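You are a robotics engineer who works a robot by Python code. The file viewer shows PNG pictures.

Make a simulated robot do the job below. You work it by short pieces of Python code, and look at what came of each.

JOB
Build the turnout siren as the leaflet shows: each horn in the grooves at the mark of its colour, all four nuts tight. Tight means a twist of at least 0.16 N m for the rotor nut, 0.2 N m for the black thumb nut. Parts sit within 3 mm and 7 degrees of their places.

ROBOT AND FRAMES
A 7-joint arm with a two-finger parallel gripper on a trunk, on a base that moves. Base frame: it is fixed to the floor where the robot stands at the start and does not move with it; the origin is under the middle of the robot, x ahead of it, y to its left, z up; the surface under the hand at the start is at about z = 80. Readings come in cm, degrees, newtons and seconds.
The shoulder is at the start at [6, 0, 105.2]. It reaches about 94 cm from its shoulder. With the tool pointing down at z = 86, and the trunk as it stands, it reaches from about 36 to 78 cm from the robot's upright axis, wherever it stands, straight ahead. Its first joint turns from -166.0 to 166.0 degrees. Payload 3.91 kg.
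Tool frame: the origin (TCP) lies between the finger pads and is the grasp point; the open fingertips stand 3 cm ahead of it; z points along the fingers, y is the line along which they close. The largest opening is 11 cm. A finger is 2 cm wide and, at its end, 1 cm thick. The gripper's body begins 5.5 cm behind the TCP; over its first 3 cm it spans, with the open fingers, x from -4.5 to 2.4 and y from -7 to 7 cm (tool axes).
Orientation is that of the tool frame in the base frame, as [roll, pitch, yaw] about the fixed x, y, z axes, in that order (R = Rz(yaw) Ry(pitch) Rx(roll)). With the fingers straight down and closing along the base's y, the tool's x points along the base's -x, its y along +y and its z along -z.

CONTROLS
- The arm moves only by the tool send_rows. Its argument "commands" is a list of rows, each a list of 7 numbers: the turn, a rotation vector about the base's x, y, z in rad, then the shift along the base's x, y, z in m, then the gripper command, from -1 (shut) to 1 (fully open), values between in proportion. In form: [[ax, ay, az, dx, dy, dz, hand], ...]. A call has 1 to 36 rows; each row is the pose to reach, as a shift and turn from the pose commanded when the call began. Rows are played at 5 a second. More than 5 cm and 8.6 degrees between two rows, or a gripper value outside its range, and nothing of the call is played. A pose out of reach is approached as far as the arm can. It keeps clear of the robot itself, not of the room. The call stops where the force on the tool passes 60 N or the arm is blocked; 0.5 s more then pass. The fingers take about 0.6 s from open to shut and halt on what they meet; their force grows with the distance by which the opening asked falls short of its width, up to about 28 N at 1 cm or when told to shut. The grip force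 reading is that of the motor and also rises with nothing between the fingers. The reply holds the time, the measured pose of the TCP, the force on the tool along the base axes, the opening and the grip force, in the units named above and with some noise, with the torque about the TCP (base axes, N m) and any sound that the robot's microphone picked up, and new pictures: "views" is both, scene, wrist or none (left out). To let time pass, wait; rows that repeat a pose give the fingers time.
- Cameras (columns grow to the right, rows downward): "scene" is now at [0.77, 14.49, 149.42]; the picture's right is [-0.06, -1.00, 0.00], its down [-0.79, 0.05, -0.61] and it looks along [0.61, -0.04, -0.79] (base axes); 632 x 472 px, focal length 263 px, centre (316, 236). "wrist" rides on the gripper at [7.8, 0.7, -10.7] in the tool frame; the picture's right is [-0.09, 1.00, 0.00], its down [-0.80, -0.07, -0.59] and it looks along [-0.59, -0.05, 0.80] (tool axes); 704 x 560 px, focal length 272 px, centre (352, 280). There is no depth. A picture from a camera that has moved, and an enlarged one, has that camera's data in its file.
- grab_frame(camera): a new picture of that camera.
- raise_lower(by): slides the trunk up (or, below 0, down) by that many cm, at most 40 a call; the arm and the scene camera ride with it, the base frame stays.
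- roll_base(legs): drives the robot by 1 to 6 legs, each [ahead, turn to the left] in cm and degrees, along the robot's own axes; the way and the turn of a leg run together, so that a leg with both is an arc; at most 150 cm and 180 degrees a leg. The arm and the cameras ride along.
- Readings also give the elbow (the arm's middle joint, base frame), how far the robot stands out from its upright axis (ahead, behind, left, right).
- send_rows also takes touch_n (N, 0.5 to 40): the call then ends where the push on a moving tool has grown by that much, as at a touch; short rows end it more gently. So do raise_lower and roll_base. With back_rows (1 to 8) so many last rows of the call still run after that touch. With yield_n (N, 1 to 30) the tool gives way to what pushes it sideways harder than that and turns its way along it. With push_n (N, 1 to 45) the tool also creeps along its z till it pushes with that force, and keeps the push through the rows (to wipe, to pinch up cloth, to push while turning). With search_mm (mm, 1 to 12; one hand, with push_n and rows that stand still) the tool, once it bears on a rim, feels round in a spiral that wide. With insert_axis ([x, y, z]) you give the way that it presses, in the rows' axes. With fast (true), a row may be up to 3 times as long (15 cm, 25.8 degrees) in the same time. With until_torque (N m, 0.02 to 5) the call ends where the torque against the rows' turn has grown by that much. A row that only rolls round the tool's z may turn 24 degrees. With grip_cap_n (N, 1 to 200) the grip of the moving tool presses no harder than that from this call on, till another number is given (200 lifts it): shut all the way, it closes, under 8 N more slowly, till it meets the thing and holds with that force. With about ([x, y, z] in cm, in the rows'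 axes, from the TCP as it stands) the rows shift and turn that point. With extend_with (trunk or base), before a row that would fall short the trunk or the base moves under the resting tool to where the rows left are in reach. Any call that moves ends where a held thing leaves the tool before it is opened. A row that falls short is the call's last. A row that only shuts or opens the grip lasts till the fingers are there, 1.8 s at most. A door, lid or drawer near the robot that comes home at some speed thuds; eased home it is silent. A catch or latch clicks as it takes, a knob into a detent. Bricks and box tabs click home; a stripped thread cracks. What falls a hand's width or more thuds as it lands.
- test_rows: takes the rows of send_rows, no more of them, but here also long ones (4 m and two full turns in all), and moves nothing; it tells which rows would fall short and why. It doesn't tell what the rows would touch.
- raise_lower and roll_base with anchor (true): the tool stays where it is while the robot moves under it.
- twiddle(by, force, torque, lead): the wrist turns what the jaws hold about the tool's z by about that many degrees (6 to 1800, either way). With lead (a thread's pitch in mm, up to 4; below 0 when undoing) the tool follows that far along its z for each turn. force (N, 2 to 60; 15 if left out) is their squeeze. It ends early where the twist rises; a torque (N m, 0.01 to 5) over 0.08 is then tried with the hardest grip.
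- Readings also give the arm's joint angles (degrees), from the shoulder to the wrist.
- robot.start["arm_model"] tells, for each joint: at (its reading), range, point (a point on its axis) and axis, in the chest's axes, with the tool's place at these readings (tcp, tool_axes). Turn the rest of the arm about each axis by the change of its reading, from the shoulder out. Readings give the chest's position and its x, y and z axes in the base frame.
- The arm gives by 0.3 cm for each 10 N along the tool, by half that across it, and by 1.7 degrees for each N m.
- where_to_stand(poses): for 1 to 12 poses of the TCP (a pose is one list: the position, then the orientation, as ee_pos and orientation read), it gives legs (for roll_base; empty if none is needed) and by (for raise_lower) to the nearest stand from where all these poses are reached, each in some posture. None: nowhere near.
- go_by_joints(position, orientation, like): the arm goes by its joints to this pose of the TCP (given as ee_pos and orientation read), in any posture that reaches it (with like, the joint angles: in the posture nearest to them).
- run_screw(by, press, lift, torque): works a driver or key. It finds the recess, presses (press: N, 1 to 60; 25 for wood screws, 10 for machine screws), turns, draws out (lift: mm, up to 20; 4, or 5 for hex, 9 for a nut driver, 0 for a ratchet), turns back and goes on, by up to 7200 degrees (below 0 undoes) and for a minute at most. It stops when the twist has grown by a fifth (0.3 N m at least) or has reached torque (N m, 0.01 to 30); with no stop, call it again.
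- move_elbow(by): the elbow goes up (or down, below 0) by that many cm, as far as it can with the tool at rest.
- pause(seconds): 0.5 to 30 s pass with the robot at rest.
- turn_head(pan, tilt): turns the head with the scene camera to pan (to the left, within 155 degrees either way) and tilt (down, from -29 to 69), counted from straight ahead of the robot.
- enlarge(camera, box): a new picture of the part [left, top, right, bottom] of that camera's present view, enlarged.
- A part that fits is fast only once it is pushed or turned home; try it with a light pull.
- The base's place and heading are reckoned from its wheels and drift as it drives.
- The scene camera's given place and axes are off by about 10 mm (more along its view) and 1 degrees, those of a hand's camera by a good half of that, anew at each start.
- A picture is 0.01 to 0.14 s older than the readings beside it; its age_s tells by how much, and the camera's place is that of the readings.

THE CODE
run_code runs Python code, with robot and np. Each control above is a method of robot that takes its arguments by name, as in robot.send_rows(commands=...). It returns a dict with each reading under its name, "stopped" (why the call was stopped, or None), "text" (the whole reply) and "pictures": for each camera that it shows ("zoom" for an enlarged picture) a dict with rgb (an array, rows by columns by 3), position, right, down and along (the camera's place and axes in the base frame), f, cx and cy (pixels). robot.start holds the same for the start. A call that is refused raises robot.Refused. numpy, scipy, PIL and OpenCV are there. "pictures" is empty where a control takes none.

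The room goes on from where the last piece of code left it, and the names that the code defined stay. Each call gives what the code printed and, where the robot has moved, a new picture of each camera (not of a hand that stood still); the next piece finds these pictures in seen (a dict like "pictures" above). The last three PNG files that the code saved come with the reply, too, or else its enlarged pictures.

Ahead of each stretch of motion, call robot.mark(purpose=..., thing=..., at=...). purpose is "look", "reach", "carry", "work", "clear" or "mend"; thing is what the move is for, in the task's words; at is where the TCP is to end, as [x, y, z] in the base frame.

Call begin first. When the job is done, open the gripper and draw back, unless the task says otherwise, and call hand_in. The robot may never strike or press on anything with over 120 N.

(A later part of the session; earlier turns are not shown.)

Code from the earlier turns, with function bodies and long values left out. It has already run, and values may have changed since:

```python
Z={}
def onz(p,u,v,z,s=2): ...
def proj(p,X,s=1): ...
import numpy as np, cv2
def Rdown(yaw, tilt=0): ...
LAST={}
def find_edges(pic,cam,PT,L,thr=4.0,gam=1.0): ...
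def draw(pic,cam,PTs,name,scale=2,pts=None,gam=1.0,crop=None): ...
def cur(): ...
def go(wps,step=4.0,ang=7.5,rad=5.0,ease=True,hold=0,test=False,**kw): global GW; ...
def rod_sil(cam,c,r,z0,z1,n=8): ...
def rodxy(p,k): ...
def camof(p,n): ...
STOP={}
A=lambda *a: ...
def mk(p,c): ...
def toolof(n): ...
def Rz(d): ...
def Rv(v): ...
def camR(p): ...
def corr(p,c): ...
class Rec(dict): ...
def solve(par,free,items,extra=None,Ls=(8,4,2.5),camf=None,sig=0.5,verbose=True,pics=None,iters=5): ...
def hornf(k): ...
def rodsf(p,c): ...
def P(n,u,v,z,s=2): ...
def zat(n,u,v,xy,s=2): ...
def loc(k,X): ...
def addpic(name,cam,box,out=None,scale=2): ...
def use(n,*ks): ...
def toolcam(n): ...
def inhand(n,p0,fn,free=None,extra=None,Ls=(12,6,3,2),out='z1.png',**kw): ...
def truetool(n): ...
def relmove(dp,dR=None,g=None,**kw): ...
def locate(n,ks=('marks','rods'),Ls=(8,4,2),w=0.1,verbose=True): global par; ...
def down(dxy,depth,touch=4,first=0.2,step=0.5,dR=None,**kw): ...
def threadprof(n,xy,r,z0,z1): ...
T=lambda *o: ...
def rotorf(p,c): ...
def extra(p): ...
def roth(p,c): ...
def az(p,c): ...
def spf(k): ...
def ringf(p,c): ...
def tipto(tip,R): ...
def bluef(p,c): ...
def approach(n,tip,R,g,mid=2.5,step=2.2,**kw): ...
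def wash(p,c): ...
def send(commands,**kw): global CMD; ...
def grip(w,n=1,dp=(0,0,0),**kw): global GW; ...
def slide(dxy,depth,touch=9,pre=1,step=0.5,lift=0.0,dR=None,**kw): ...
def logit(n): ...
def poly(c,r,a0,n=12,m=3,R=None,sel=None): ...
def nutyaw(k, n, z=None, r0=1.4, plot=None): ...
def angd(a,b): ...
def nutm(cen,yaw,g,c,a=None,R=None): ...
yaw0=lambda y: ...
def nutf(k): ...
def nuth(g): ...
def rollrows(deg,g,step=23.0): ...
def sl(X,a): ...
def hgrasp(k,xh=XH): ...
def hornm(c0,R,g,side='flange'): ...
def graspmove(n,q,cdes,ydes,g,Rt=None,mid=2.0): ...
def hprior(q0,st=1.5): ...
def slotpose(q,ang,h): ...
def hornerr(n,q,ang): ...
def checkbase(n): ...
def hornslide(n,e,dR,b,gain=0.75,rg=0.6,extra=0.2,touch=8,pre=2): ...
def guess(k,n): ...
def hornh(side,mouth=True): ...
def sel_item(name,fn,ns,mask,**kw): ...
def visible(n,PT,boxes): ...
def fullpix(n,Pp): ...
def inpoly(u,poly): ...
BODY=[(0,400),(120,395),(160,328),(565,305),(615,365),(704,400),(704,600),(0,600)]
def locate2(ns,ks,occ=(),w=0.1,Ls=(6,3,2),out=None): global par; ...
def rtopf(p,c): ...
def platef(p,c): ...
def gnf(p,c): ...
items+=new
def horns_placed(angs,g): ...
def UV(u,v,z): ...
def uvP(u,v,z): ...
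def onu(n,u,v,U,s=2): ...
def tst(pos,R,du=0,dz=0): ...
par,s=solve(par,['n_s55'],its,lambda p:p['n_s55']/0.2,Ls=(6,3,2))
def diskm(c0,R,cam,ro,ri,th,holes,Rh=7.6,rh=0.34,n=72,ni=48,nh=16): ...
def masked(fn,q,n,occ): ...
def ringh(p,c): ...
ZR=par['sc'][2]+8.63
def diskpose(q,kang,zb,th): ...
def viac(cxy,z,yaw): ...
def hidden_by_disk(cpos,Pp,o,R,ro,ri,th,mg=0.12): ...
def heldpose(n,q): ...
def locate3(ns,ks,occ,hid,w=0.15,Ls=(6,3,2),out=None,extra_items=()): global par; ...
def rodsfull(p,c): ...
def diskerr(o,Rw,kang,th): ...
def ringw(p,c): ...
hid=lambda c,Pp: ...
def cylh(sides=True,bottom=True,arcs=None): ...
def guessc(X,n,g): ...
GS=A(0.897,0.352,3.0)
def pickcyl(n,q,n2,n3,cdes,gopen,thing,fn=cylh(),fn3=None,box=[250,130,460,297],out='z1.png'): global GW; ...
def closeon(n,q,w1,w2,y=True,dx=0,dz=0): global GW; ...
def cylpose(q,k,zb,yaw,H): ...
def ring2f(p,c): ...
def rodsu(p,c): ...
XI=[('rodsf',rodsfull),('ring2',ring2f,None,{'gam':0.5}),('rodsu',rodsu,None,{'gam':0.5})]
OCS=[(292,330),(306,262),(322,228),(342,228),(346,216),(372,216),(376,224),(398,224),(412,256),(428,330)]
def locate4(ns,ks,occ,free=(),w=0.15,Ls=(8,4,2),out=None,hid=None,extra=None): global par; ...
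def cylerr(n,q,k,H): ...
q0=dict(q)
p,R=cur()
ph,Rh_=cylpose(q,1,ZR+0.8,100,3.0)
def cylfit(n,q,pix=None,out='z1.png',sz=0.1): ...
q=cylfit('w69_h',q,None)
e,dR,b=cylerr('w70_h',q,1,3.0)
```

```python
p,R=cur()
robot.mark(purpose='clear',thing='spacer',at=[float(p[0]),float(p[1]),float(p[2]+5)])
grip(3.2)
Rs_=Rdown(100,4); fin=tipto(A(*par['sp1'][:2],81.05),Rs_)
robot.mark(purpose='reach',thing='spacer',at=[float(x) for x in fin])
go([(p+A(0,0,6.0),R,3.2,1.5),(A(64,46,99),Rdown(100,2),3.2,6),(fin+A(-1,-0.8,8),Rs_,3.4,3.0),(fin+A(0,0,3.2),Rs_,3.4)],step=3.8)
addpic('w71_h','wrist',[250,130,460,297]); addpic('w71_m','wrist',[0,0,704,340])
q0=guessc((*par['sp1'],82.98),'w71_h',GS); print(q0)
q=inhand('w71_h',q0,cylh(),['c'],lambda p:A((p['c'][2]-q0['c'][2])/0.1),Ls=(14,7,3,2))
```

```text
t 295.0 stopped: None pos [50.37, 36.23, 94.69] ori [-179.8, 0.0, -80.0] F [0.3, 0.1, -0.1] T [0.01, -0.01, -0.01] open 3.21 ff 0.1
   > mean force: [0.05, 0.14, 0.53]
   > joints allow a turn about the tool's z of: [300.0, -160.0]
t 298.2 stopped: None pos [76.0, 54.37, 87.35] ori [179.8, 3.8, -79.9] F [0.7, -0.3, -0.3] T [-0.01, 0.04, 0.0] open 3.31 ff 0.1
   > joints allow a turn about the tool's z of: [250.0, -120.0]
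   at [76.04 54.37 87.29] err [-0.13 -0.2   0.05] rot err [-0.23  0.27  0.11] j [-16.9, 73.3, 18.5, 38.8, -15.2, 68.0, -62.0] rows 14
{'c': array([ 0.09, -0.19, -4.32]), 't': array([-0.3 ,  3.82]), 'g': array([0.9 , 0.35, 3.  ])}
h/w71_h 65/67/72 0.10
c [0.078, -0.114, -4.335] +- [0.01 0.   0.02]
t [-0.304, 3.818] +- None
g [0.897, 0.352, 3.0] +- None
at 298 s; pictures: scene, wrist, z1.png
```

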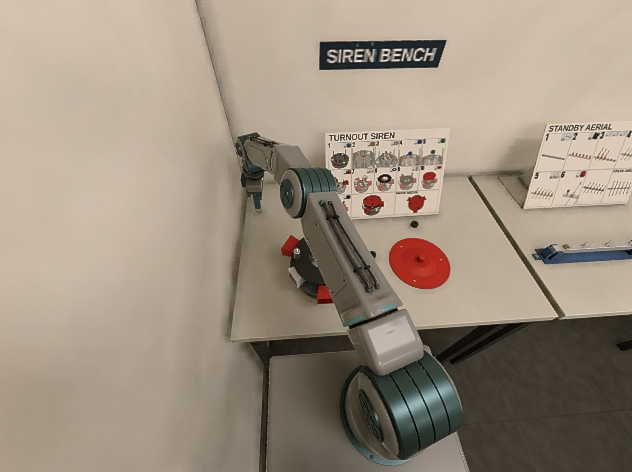

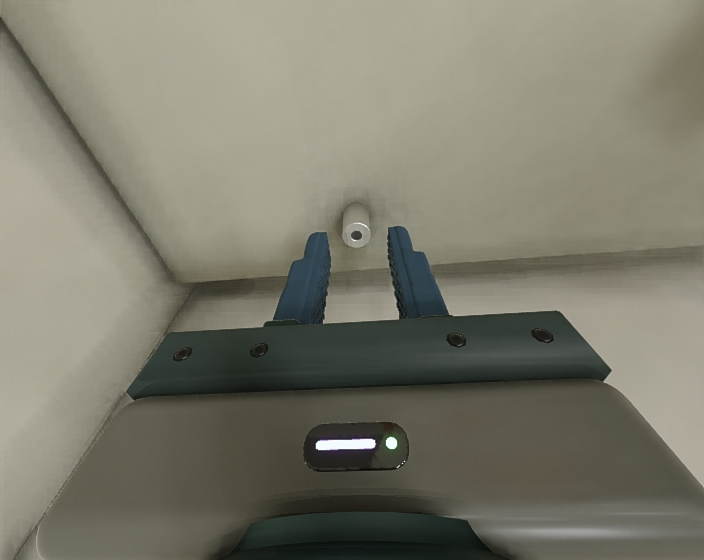

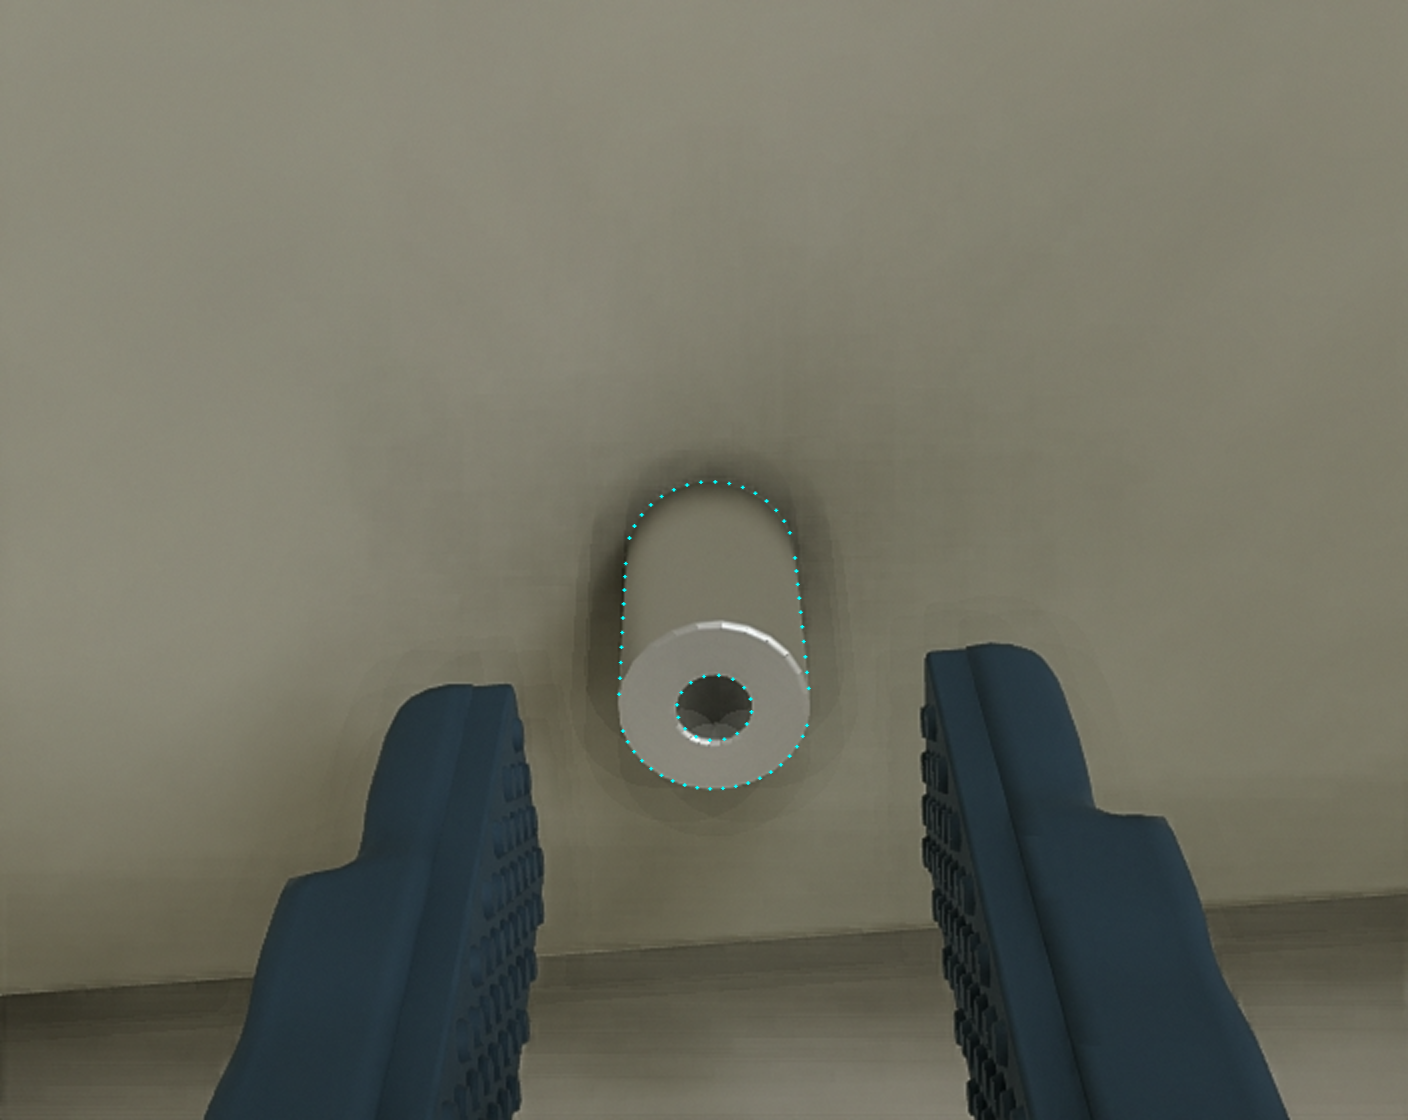

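```python
def multifit(n,q,fn,free,extra,dxs=(-0.4,-0.25,-0.12,0,0.12,0.25,0.4),dys=(0,),out='z1.png',Ls=(10,5,2),**kw):
    c=toolcam(n); best=None
    for dx in dxs:
      for dy in dys:
        q0=dict(q); q0['c']=q['c']+A(dx,dy,0)
        try: qq,s=solve(q0,free,[('h',fn,[n],kw)],extra,Ls=Ls,camf=lambda p,n:c,verbose=False)
        except Exception: continue
        PT=fn(qq,c); e_,nn,ok=find_edges(Z[n],c,PT,2,**kw); r=((proj(c,PT[0])-e_)*nn).sum(1); sc=(ok&(np.abs(r)<0.8)).sum()
        if best is None or sc>best[0]: best=(sc,len(ok),qq)
    qq=best[2]; draw(Z[n],c,[fn(qq,c)],out); print(n,'inliers',best[0],'/',best[1],{k:np.round(qq[k],3).tolist() for k in free}); qq['fit']=A(best[0]/best[1]); return qq
q=pickcyl('w71_h',q,'w72_h',None,(0.07,0.0,-1.05),3.2,'spacer')
q=multifit('w72_h',q,cylh(),['c'],lambda p:A((p['c'][2]+1.05)/0.3),out='z0.png')
assert abs(q['c'][1])<0.4 and q['fit'][0]>0.7
closeon('w72_h',q,2.6,2.1,dx=0.7*(q['c'][0]-0.07))
addpic('w73_h','wrist',[290,180,420,283])
q0=dict(q); q0['c']=A(0.07,0,q['c'][2])
q=multifit('w73_h',q0,cylh(sides=-2.1,arcs=[(125,235)]),['c','t'],lambda p:np.r_[(p['t']-q0['t'])/1.0,(p['c'][2]-q0['c'][2])/0.1])
```

```text
t 299.7 stopped: None pos [76.16, 54.59, 84.03] ori [179.8, 3.8, -80.0] F [-0.6, 0.3, -0.2] T [0.0, 0.01, 0.01] open 3.31 ff 0.1
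   > joints allow a turn about the tool's z of: [250.0, -120.0]
   at [76.28 54.79 83.99] err [ 0.18  0.18 -0.02] rot err [ 0.12 -0.2   0.05] j [-17.6, 77.4, 18.2, 35.7, -15.4, 66.9, -62.3] rows 5
h/w72_h 64/64/72 0.11
c [-0.034, 0.086, -0.949] +- [0.01 0.   0.02]
t [-0.304, 3.818] +- None
g [0.897, 0.352, 3.0] +- None
w72_h inliers 64 / 72 {'c': [-0.034, 0.086, -0.949]}
t 300.8 stopped: None pos [76.19, 54.53, 83.86] ori [179.9, 3.8, -80.0] F [-0.8, -0.1, -0.6] T [-0.01, 0.01, -0.02] open 1.58 ff 27.9
   > mean force: [-0.02, 0.23, -0.11]
   > joints allow a turn about the tool's z of: [250.0, -120.0]
w73_h inliers 46 / 62 {'c': [0.049, -0.0, -0.889], 't': [-0.079, 3.793]}
at 301 s; pictures: scene, wrist, z0.png, z1.png
```

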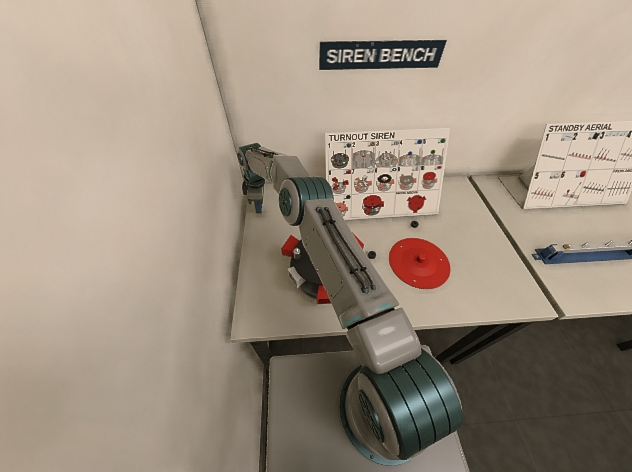

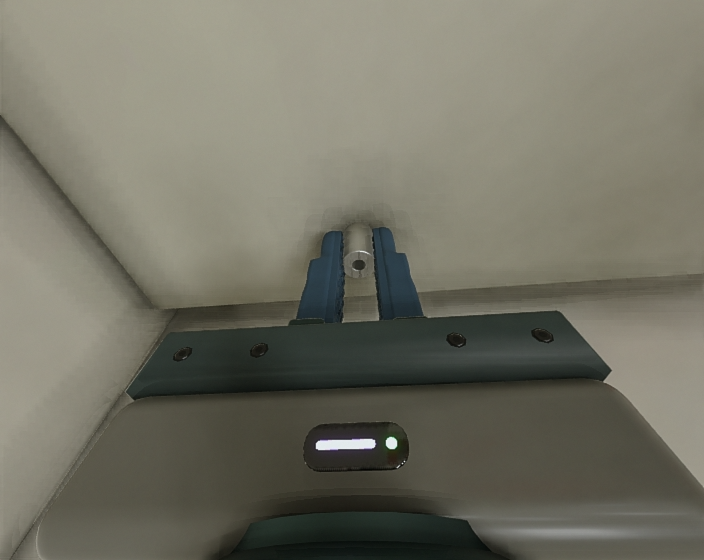

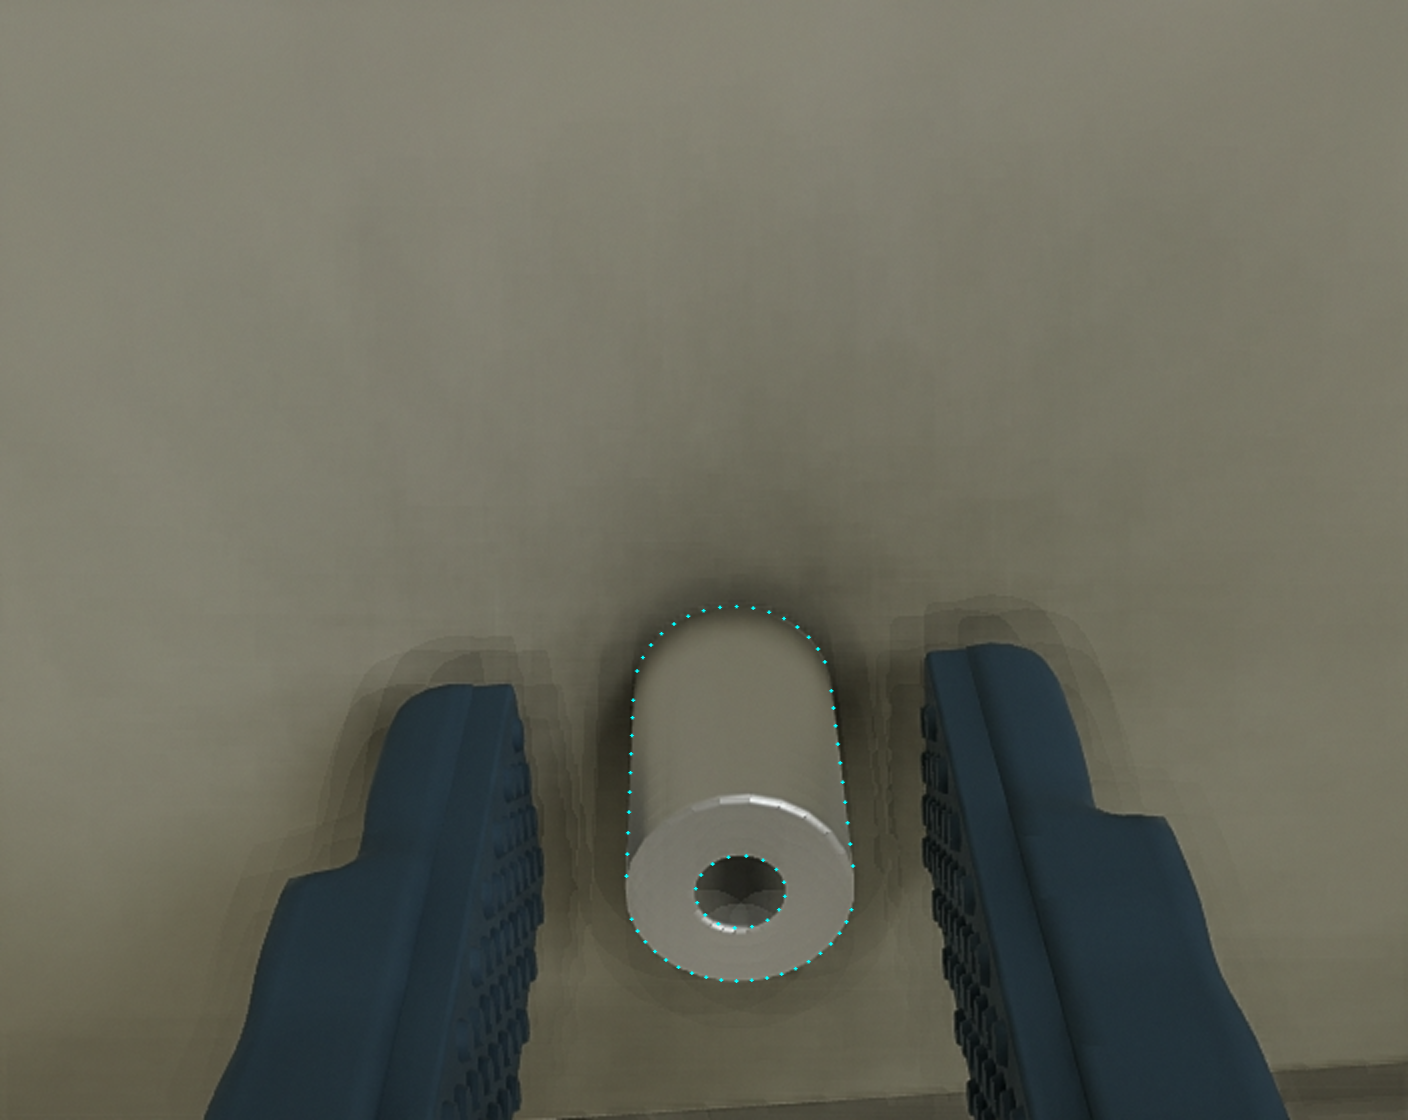

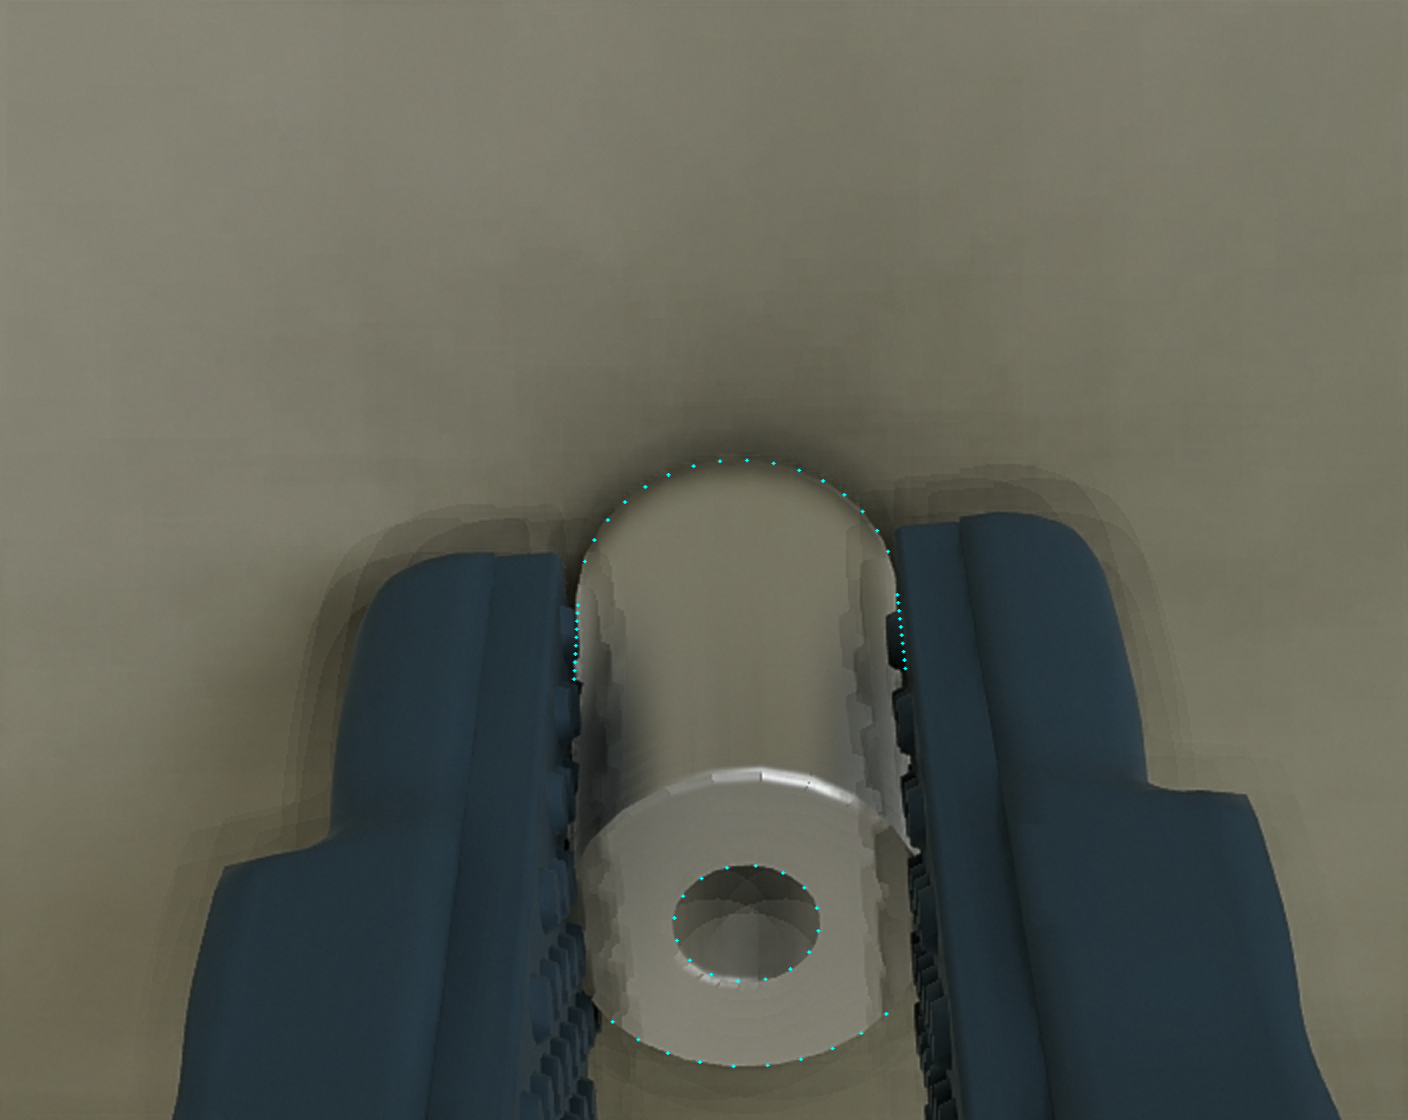

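```python
p,R=cur(); ph,Rh_=cylpose(q,0,ZR+0.8,100,3.0)
robot.mark(purpose='carry',thing='spacer',at=[float(x) for x in cylpose(q,0,90.62,100,3.0)[0]])
go([(p+A(-0.6,-0.8,7),R,0,4),(UV(72,27,101.0),Rh_,0,7),(ph+A(0,0,2.2),Rh_,0,2.0),(ph,Rh_,0)],step=3.8)
addpic('w74_h','wrist',[290,180,420,283]); addpic('w74_g','wrist',[270,40,660,350])
q=inhand('w74_h',q,cylh(sides=-2.1,arcs=[(125,235)]),['c','t'],lambda p:np.r_[(p['t']-q['t'])/1.0,(p['c'][2]-q['c'][2])/0.03],Ls=(5,2),out='z1.png')
def rodBu(p,c): return rod_sil(c,rodxy(p,0),0.3,91.2,93.4,10)
XI.append(('rodBu',rodBu,None,{'gam':0.5}))
locate4(['w74_g','w74_h'],('gn','ring2','rodBu','rtop'),[OCS],out='z2.png')
e,dR,b=cylerr('w74_h',q,0,3.0)
```

```text
t 304.0 stopped: None pos [59.28, 25.84, 99.33] ori [179.8, 3.8, -80.0] F [0.0, -0.3, -1.1] T [0.01, 0.02, -0.02] open 1.58 ff 28.0
   > joints allow a turn about the tool's z of: [310.0, -140.0]
   at [59.05 25.83 99.43] err [ 0.01  0.02 -0.1 ] rot err [0.15 0.09 0.17] j [15.6, 23.3, 22.7, 115.4, -7.3, 42.9, -79.0] rows 14
h/w74_h 54/59/62 0.33
c [0.039, 0.0, -0.871] +- [0.01 0.   0.01]
t [-0.122, 3.819] +- [0.06 0.1 ]
g [0.897, 0.352, 3.0] +- None
fit [0.742] +- None
rtop/w74_g 9/9/10 0.06; gn/w74_g 11/20/36 0.95; ring2/w74_g 39/63/88 0.66; ring2/w74_h 0/1/9 1.50; rodBu/w74_g 8/9/16 0.53; rodBu/w74_h 9/11/16 0.36
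n_w74 [ 0.1  -0.18  0.33 -0.25 -0.18  0.11] [0.02 0.03 0.02 0.06 0.07 0.07] {}
bore foot from rod tip [-0.06  0.15  0.39] lean [ 0.   -0.38]
at 304 s; pictures: scene, wrist, z1.png, z2.png
```

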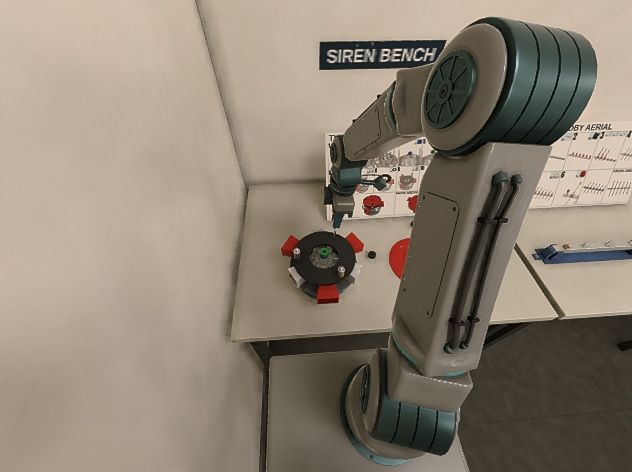

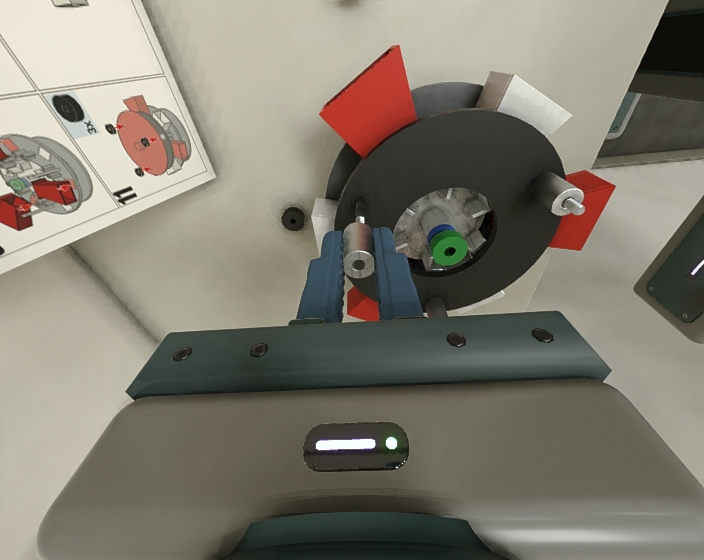

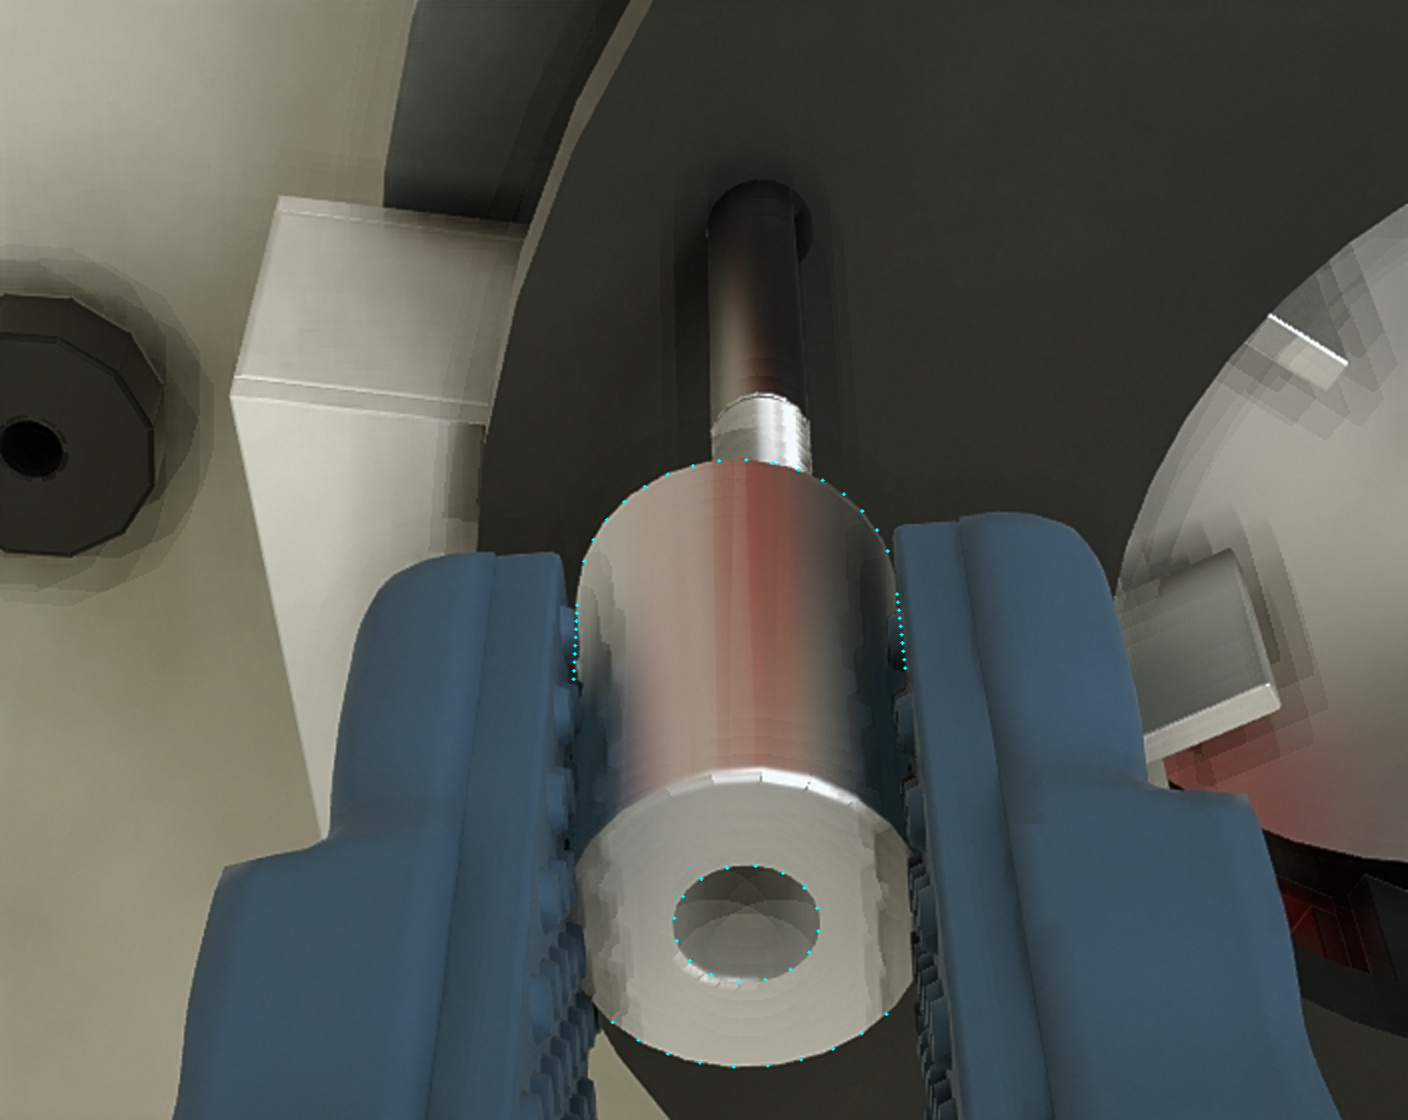

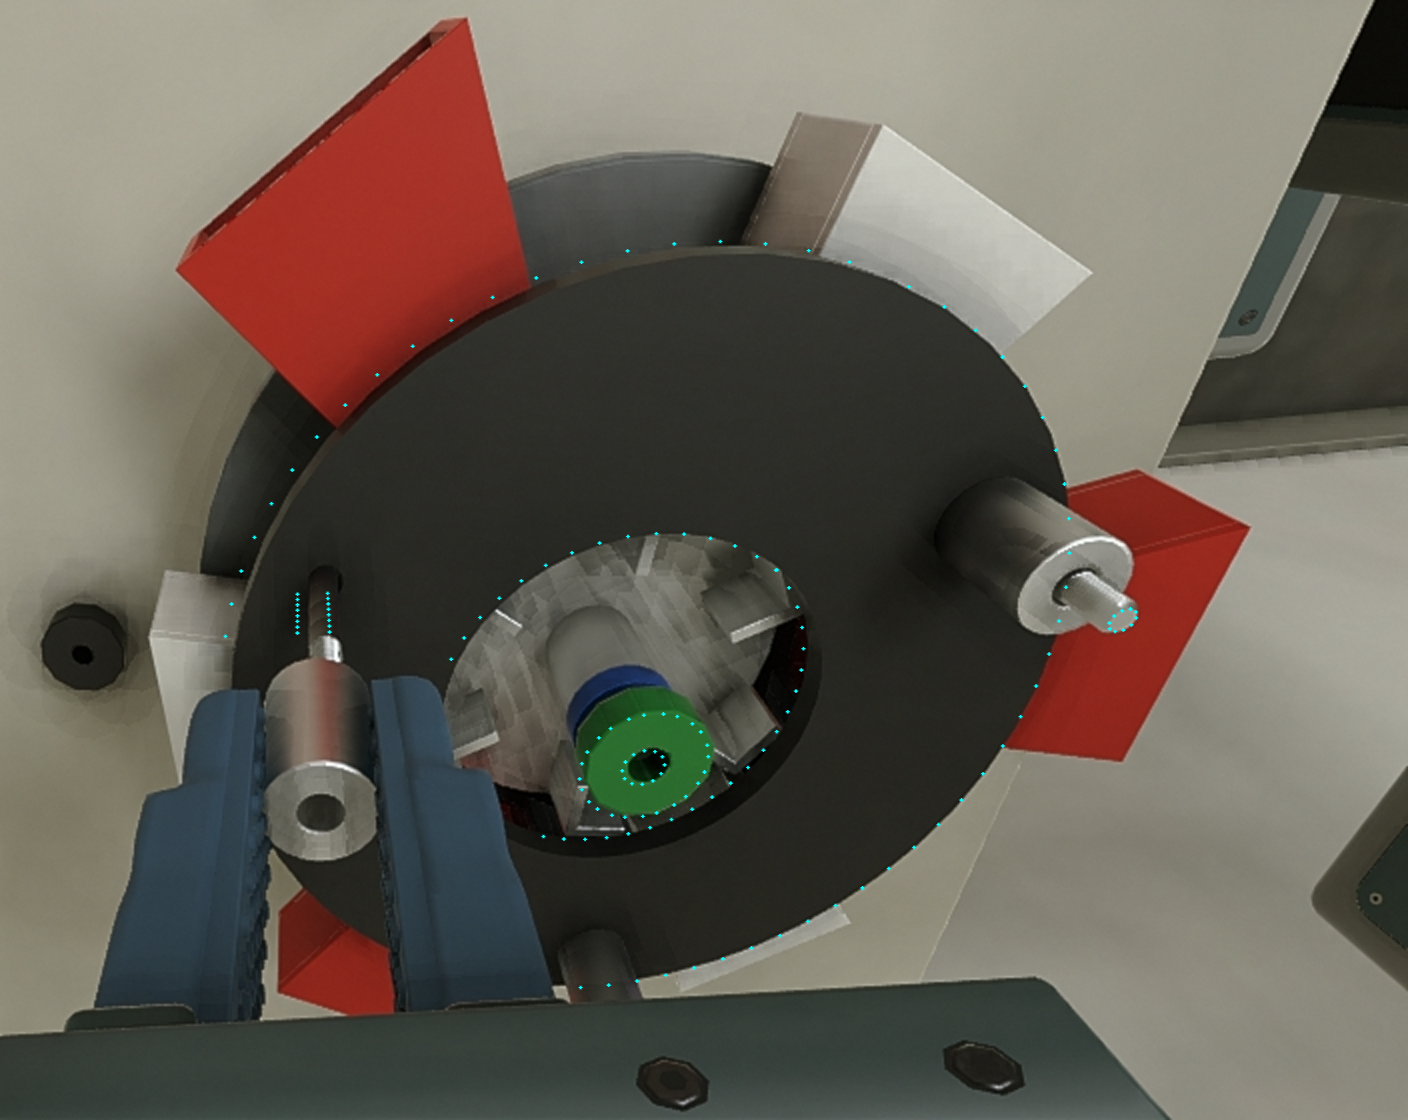

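```python
def locate5(ns,ks,occ,w=0.15,Ls=(6,3,2),out=None,hid=None,starts=None):
    global par
    k='n_'+STOP[ns[0]]; par[k]=np.zeros(6); its=[]
    for it in list(items)+list(XI):
        if it[0] not in ks: continue
        for n in ns:
            c=camof(par,n); Pp=it[1](par,c)[0]; m=np.ones(len(Pp),bool) if hid is None else ~hid(c['position'],Pp)
            if n[0]=='w':
                u=fullpix(n,Pp); m&=~inpoly(u,BODY)
                for o in occ: m&=~inpoly(u,o)
            u=proj(c,Pp); H,W=Z[n]['rgb'].shape[:2]; m&=(u[:,0]>6)&(u[:,0]<W-6)&(u[:,1]>6)&(u[:,1]<H-6)
            if m.sum(): its.append(sel_item(it[0],it[1],[n],m,**(it[3] if len(it)>3 else {})))
    best=None
    for st in starts or [(0,0),(0.17,0),(-0.17,0),(0,0.17),(0,-0.17)]:
        pp=dict(par); pp[k]=A(st[0],st[1],0,0,0,0)
        pp,s=solve(pp,[k],its,lambda p:p[k]/w,Ls=Ls,verbose=False); sc=0
        for it in its:
            n=it[2][0]; c=camof(pp,n); PT=it[1](pp,c); e_,nn,ok=find_edges(Z[n],c,PT,2,**it[3]); sc+=(ok&(np.abs(((proj(c,PT[0])-e_)*nn).sum(1))<0.7)).sum()
        if best is None or sc>best[0]: best=(sc,pp)
    par,s=solve(best[1],[k],its,lambda p:p[k]/w,Ls=(2,)); print(k,np.round(par[k],3),s[k])
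    if out: c=camof(par,ns[0]); draw(Z[ns[0]],c,[it[1](par,c) for it in its if it[2]==[ns[0]]],out)
locate5(['w74_g','w74_h'],('gn','ring2','rodBu','rtop','blk3'),[OCS],out='z2.png')
e,dR,b=cylerr('w74_h',q,0,3.0)
```

```text
blk3/w74_g 30/30/30 0.07; blk3/w74_h 16/16/16 0.13; rtop/w74_g 7/10/10 0.61; gn/w74_g 34/36/36 0.31; ring2/w74_g 74/79/88 0.16; ring2/w74_h 6/7/9 0.23; rodBu/w74_g 9/9/16 0.16; rodBu/w74_h 12/16/16 0.17
n_w74 [-0.14 -0.04  0.11 -0.01 -0.12  0.2 ] [0.01 0.02 0.01 0.04 0.02 0.03]
bore foot from rod tip [0.17 0.07 0.61] lean [ 0.09 -0.14]
at 304 s; pictures: z2.png
```

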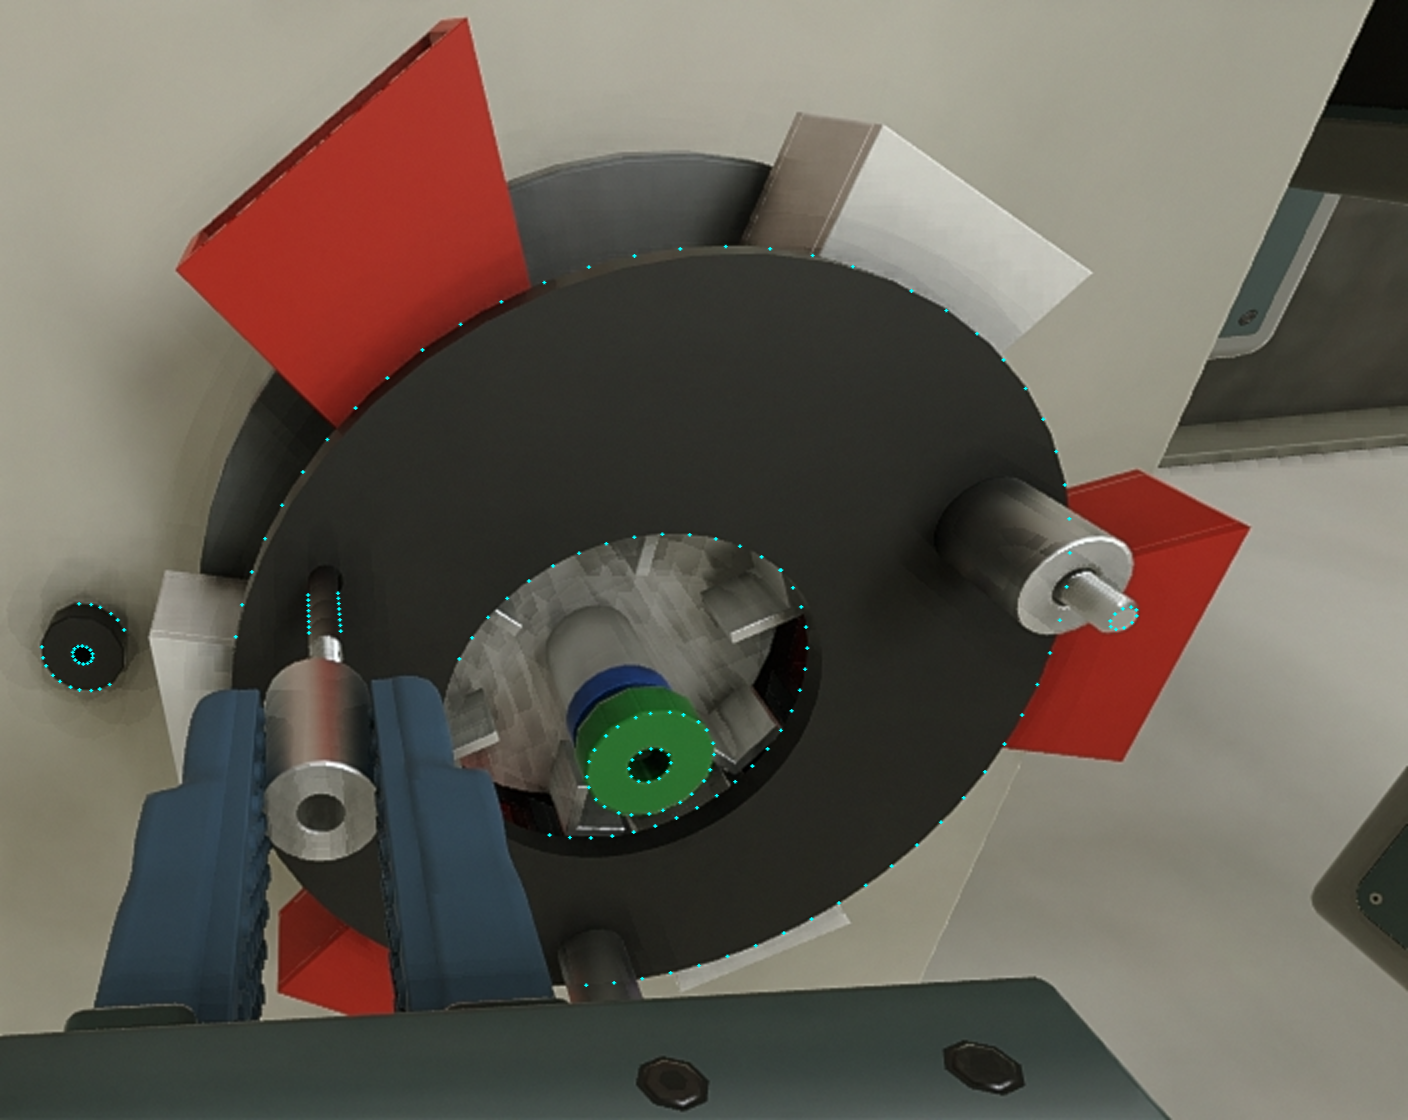

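```python
r=hornslide('w74_h',A(e[0],e[1],e[2]+ZR-90.61),dR,b,gain=0.75,rg=0.5,extra=0.25,touch=7,pre=1)
addpic('w75_h','wrist',[290,180,420,283]); addpic('w75_g','wrist',[270,40,660,350])
locate5(['w75_g','w75_h'],('gn','ring2','rtop','blk3'),[OCS],out='z0.png')
e,dR,b=cylerr('w75_h',q,0,3.0); print('bottom z',b[2])
```

```text
shift [-0.13 -0.05  0.  ] turn [-0.07 -0.04  0.  ]
t 306.1 stopped: stopped in row 8: the force on the tool changed by as much as was asked; the commanded pose now lies on the row's line, as far along as the tool got pos [58.93, 25.69, 97.58] ori [179.9, 3.8, -80.0] F [0.7, 0.8, -0.3] T [0.02, 0.0, -0.01] open 1.58 ff 28.1
   > joints allow a turn about the tool's z of: [310.0, -140.0]
   > stopped in row 8: the force on the tool changed by as much as was asked; the commanded pose now lies on the row's line, as far along as the tool got
   at [58.97 25.8  97.48] moved [-0.08 -0.03 -1.95]
blk3/w75_g 30/30/30 0.05; blk3/w75_h 6/6/6 0.09; rtop/w75_g 6/10/10 0.69; gn/w75_g 29/35/36 0.41; ring2/w75_g 63/69/77 0.15; ring2/w75_h 7/8/8 0.24
n_w75 [ 0.    0.02  0.01  0.05 -0.08  0.11] [0.01 0.03 0.01 0.06 0.04 0.04]
bore foot from rod tip [-0.06 -0.   -1.23] lean [ 0.04 -0.09]
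bottom z 93.61033457750956
at 306 s; pictures: scene, wrist, z0.png
```

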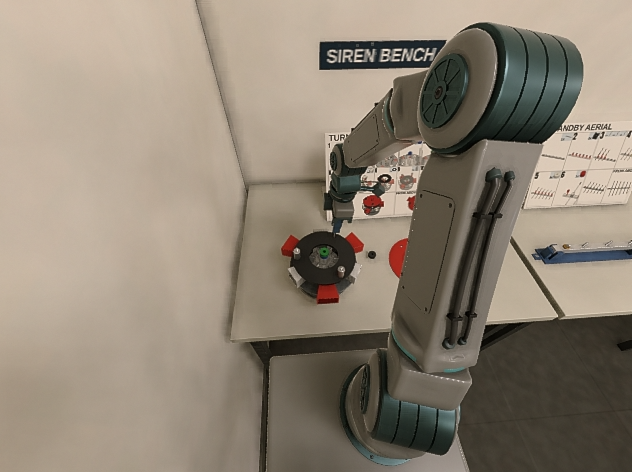

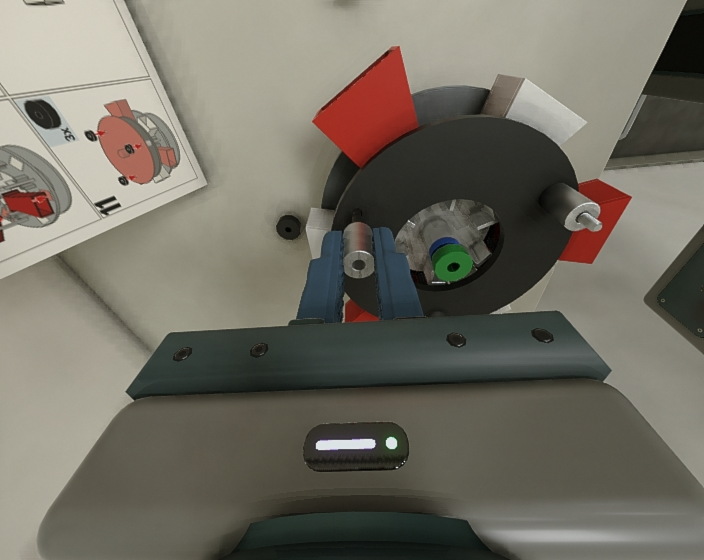

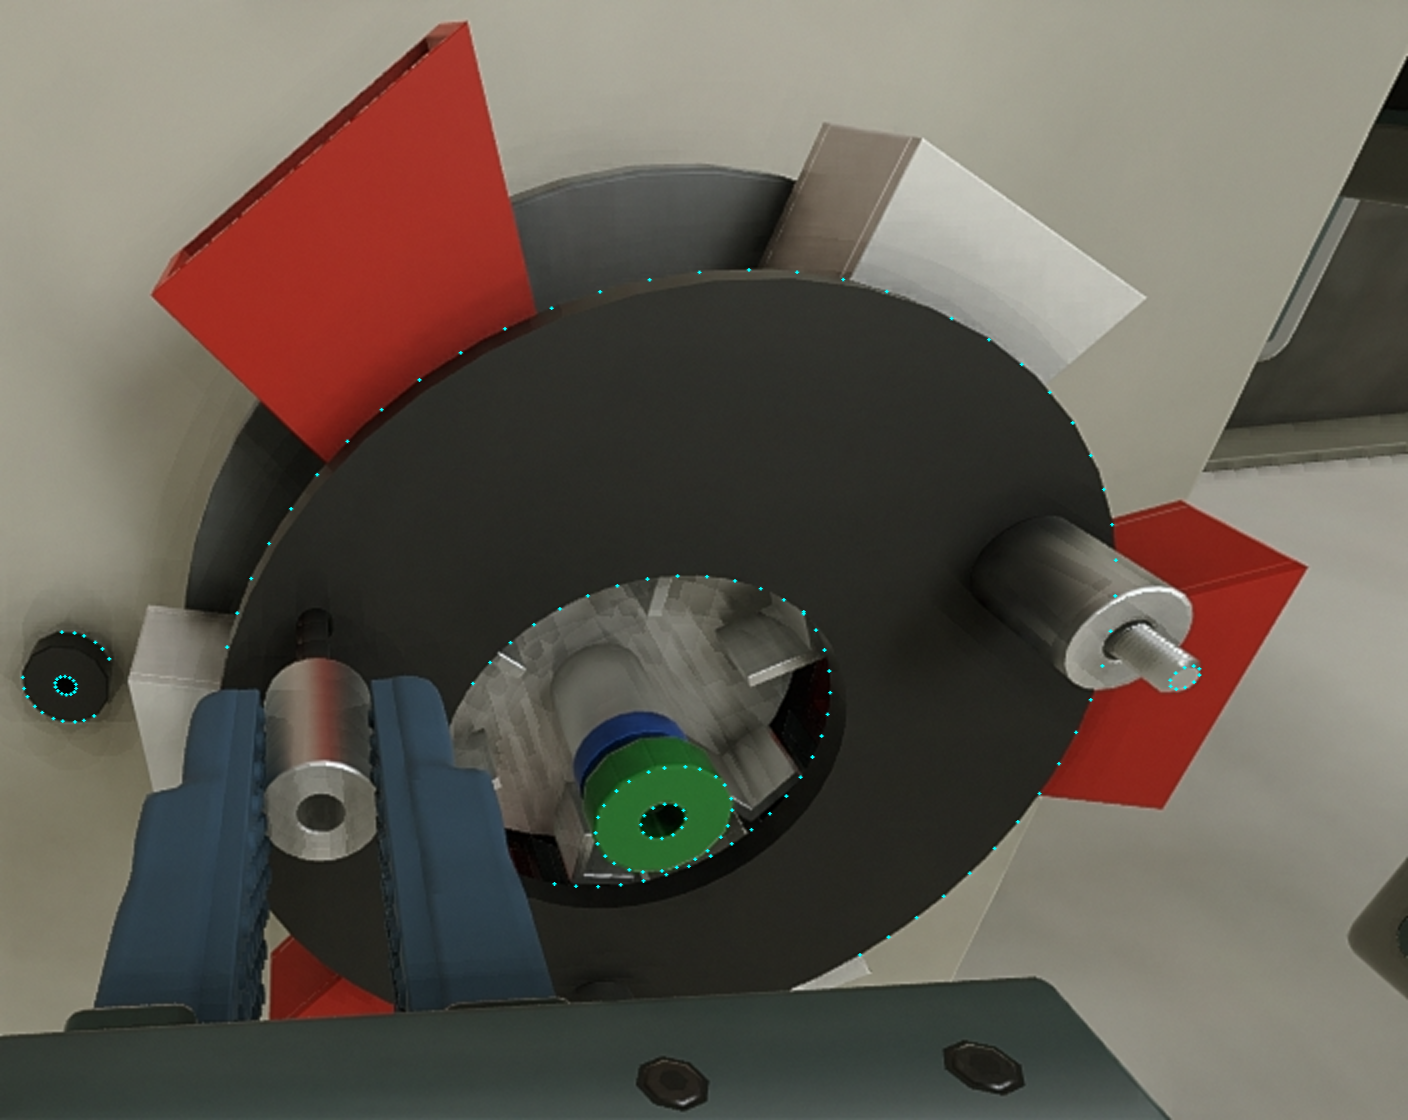

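```python
r=slide(A(0.075,0.0),b[2]-90.61+0.25,touch=7,pre=1,lift=0.04)
addpic('w76_h','wrist',[290,180,420,283]); addpic('w76_g','wrist',[270,40,660,350])
locate5(['w76_g','w76_h'],('gn','ring2','rtop'),[OCS],out='z0.png')
e,dR,b=cylerr('w76_h',q,0,3.0); print('bottom z',b[2])
print(par['lid'],{k:par[k] for k in par if k.startswith('lid')})
```

```text
t 308.6 stopped: stopped in row 9: the force on the tool changed by as much as was asked; the commanded pose now lies on the row's line, as far along as the tool got pos [58.97, 25.74, 94.59] ori [179.9, 3.8, -80.0] F [0.2, 0.5, 1.0] T [0.02, -0.01, 0.01] open 1.57 ff 27.5
   > joints allow a turn about the tool's z of: [310.0, -140.0]
   > stopped in row 9: the force on the tool changed by as much as was asked; the commanded pose now lies on the row's line, as far along as the tool got
   at [58.97 25.88 94.5 ] moved [-0.01  0.08 -2.98]
rtop/w76_g 8/9/10 0.27; gn/w76_g 30/34/36 0.44; ring2/w76_g 54/58/70 0.12; ring2/w76_h 5/5/5 0.83
n_w76 [-0.08 -0.04 -0.02 -0.07 -0.16 -0.1 ] [0.02 0.03 0.01 0.06 0.07 0.07]
bore foot from rod tip [ 0.04  0.05 -4.2 ] lean [-0.03 -0.16]
bottom z 90.63999802643521
[59.92 -2.32 80.39 42.58] {'lid': array([59.92, -2.32, 80.39, 42.58]), 'lidg': array([7.6 , 0.35, 9.78])}
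at 309 s; pictures: scene, wrist, z0.png
```

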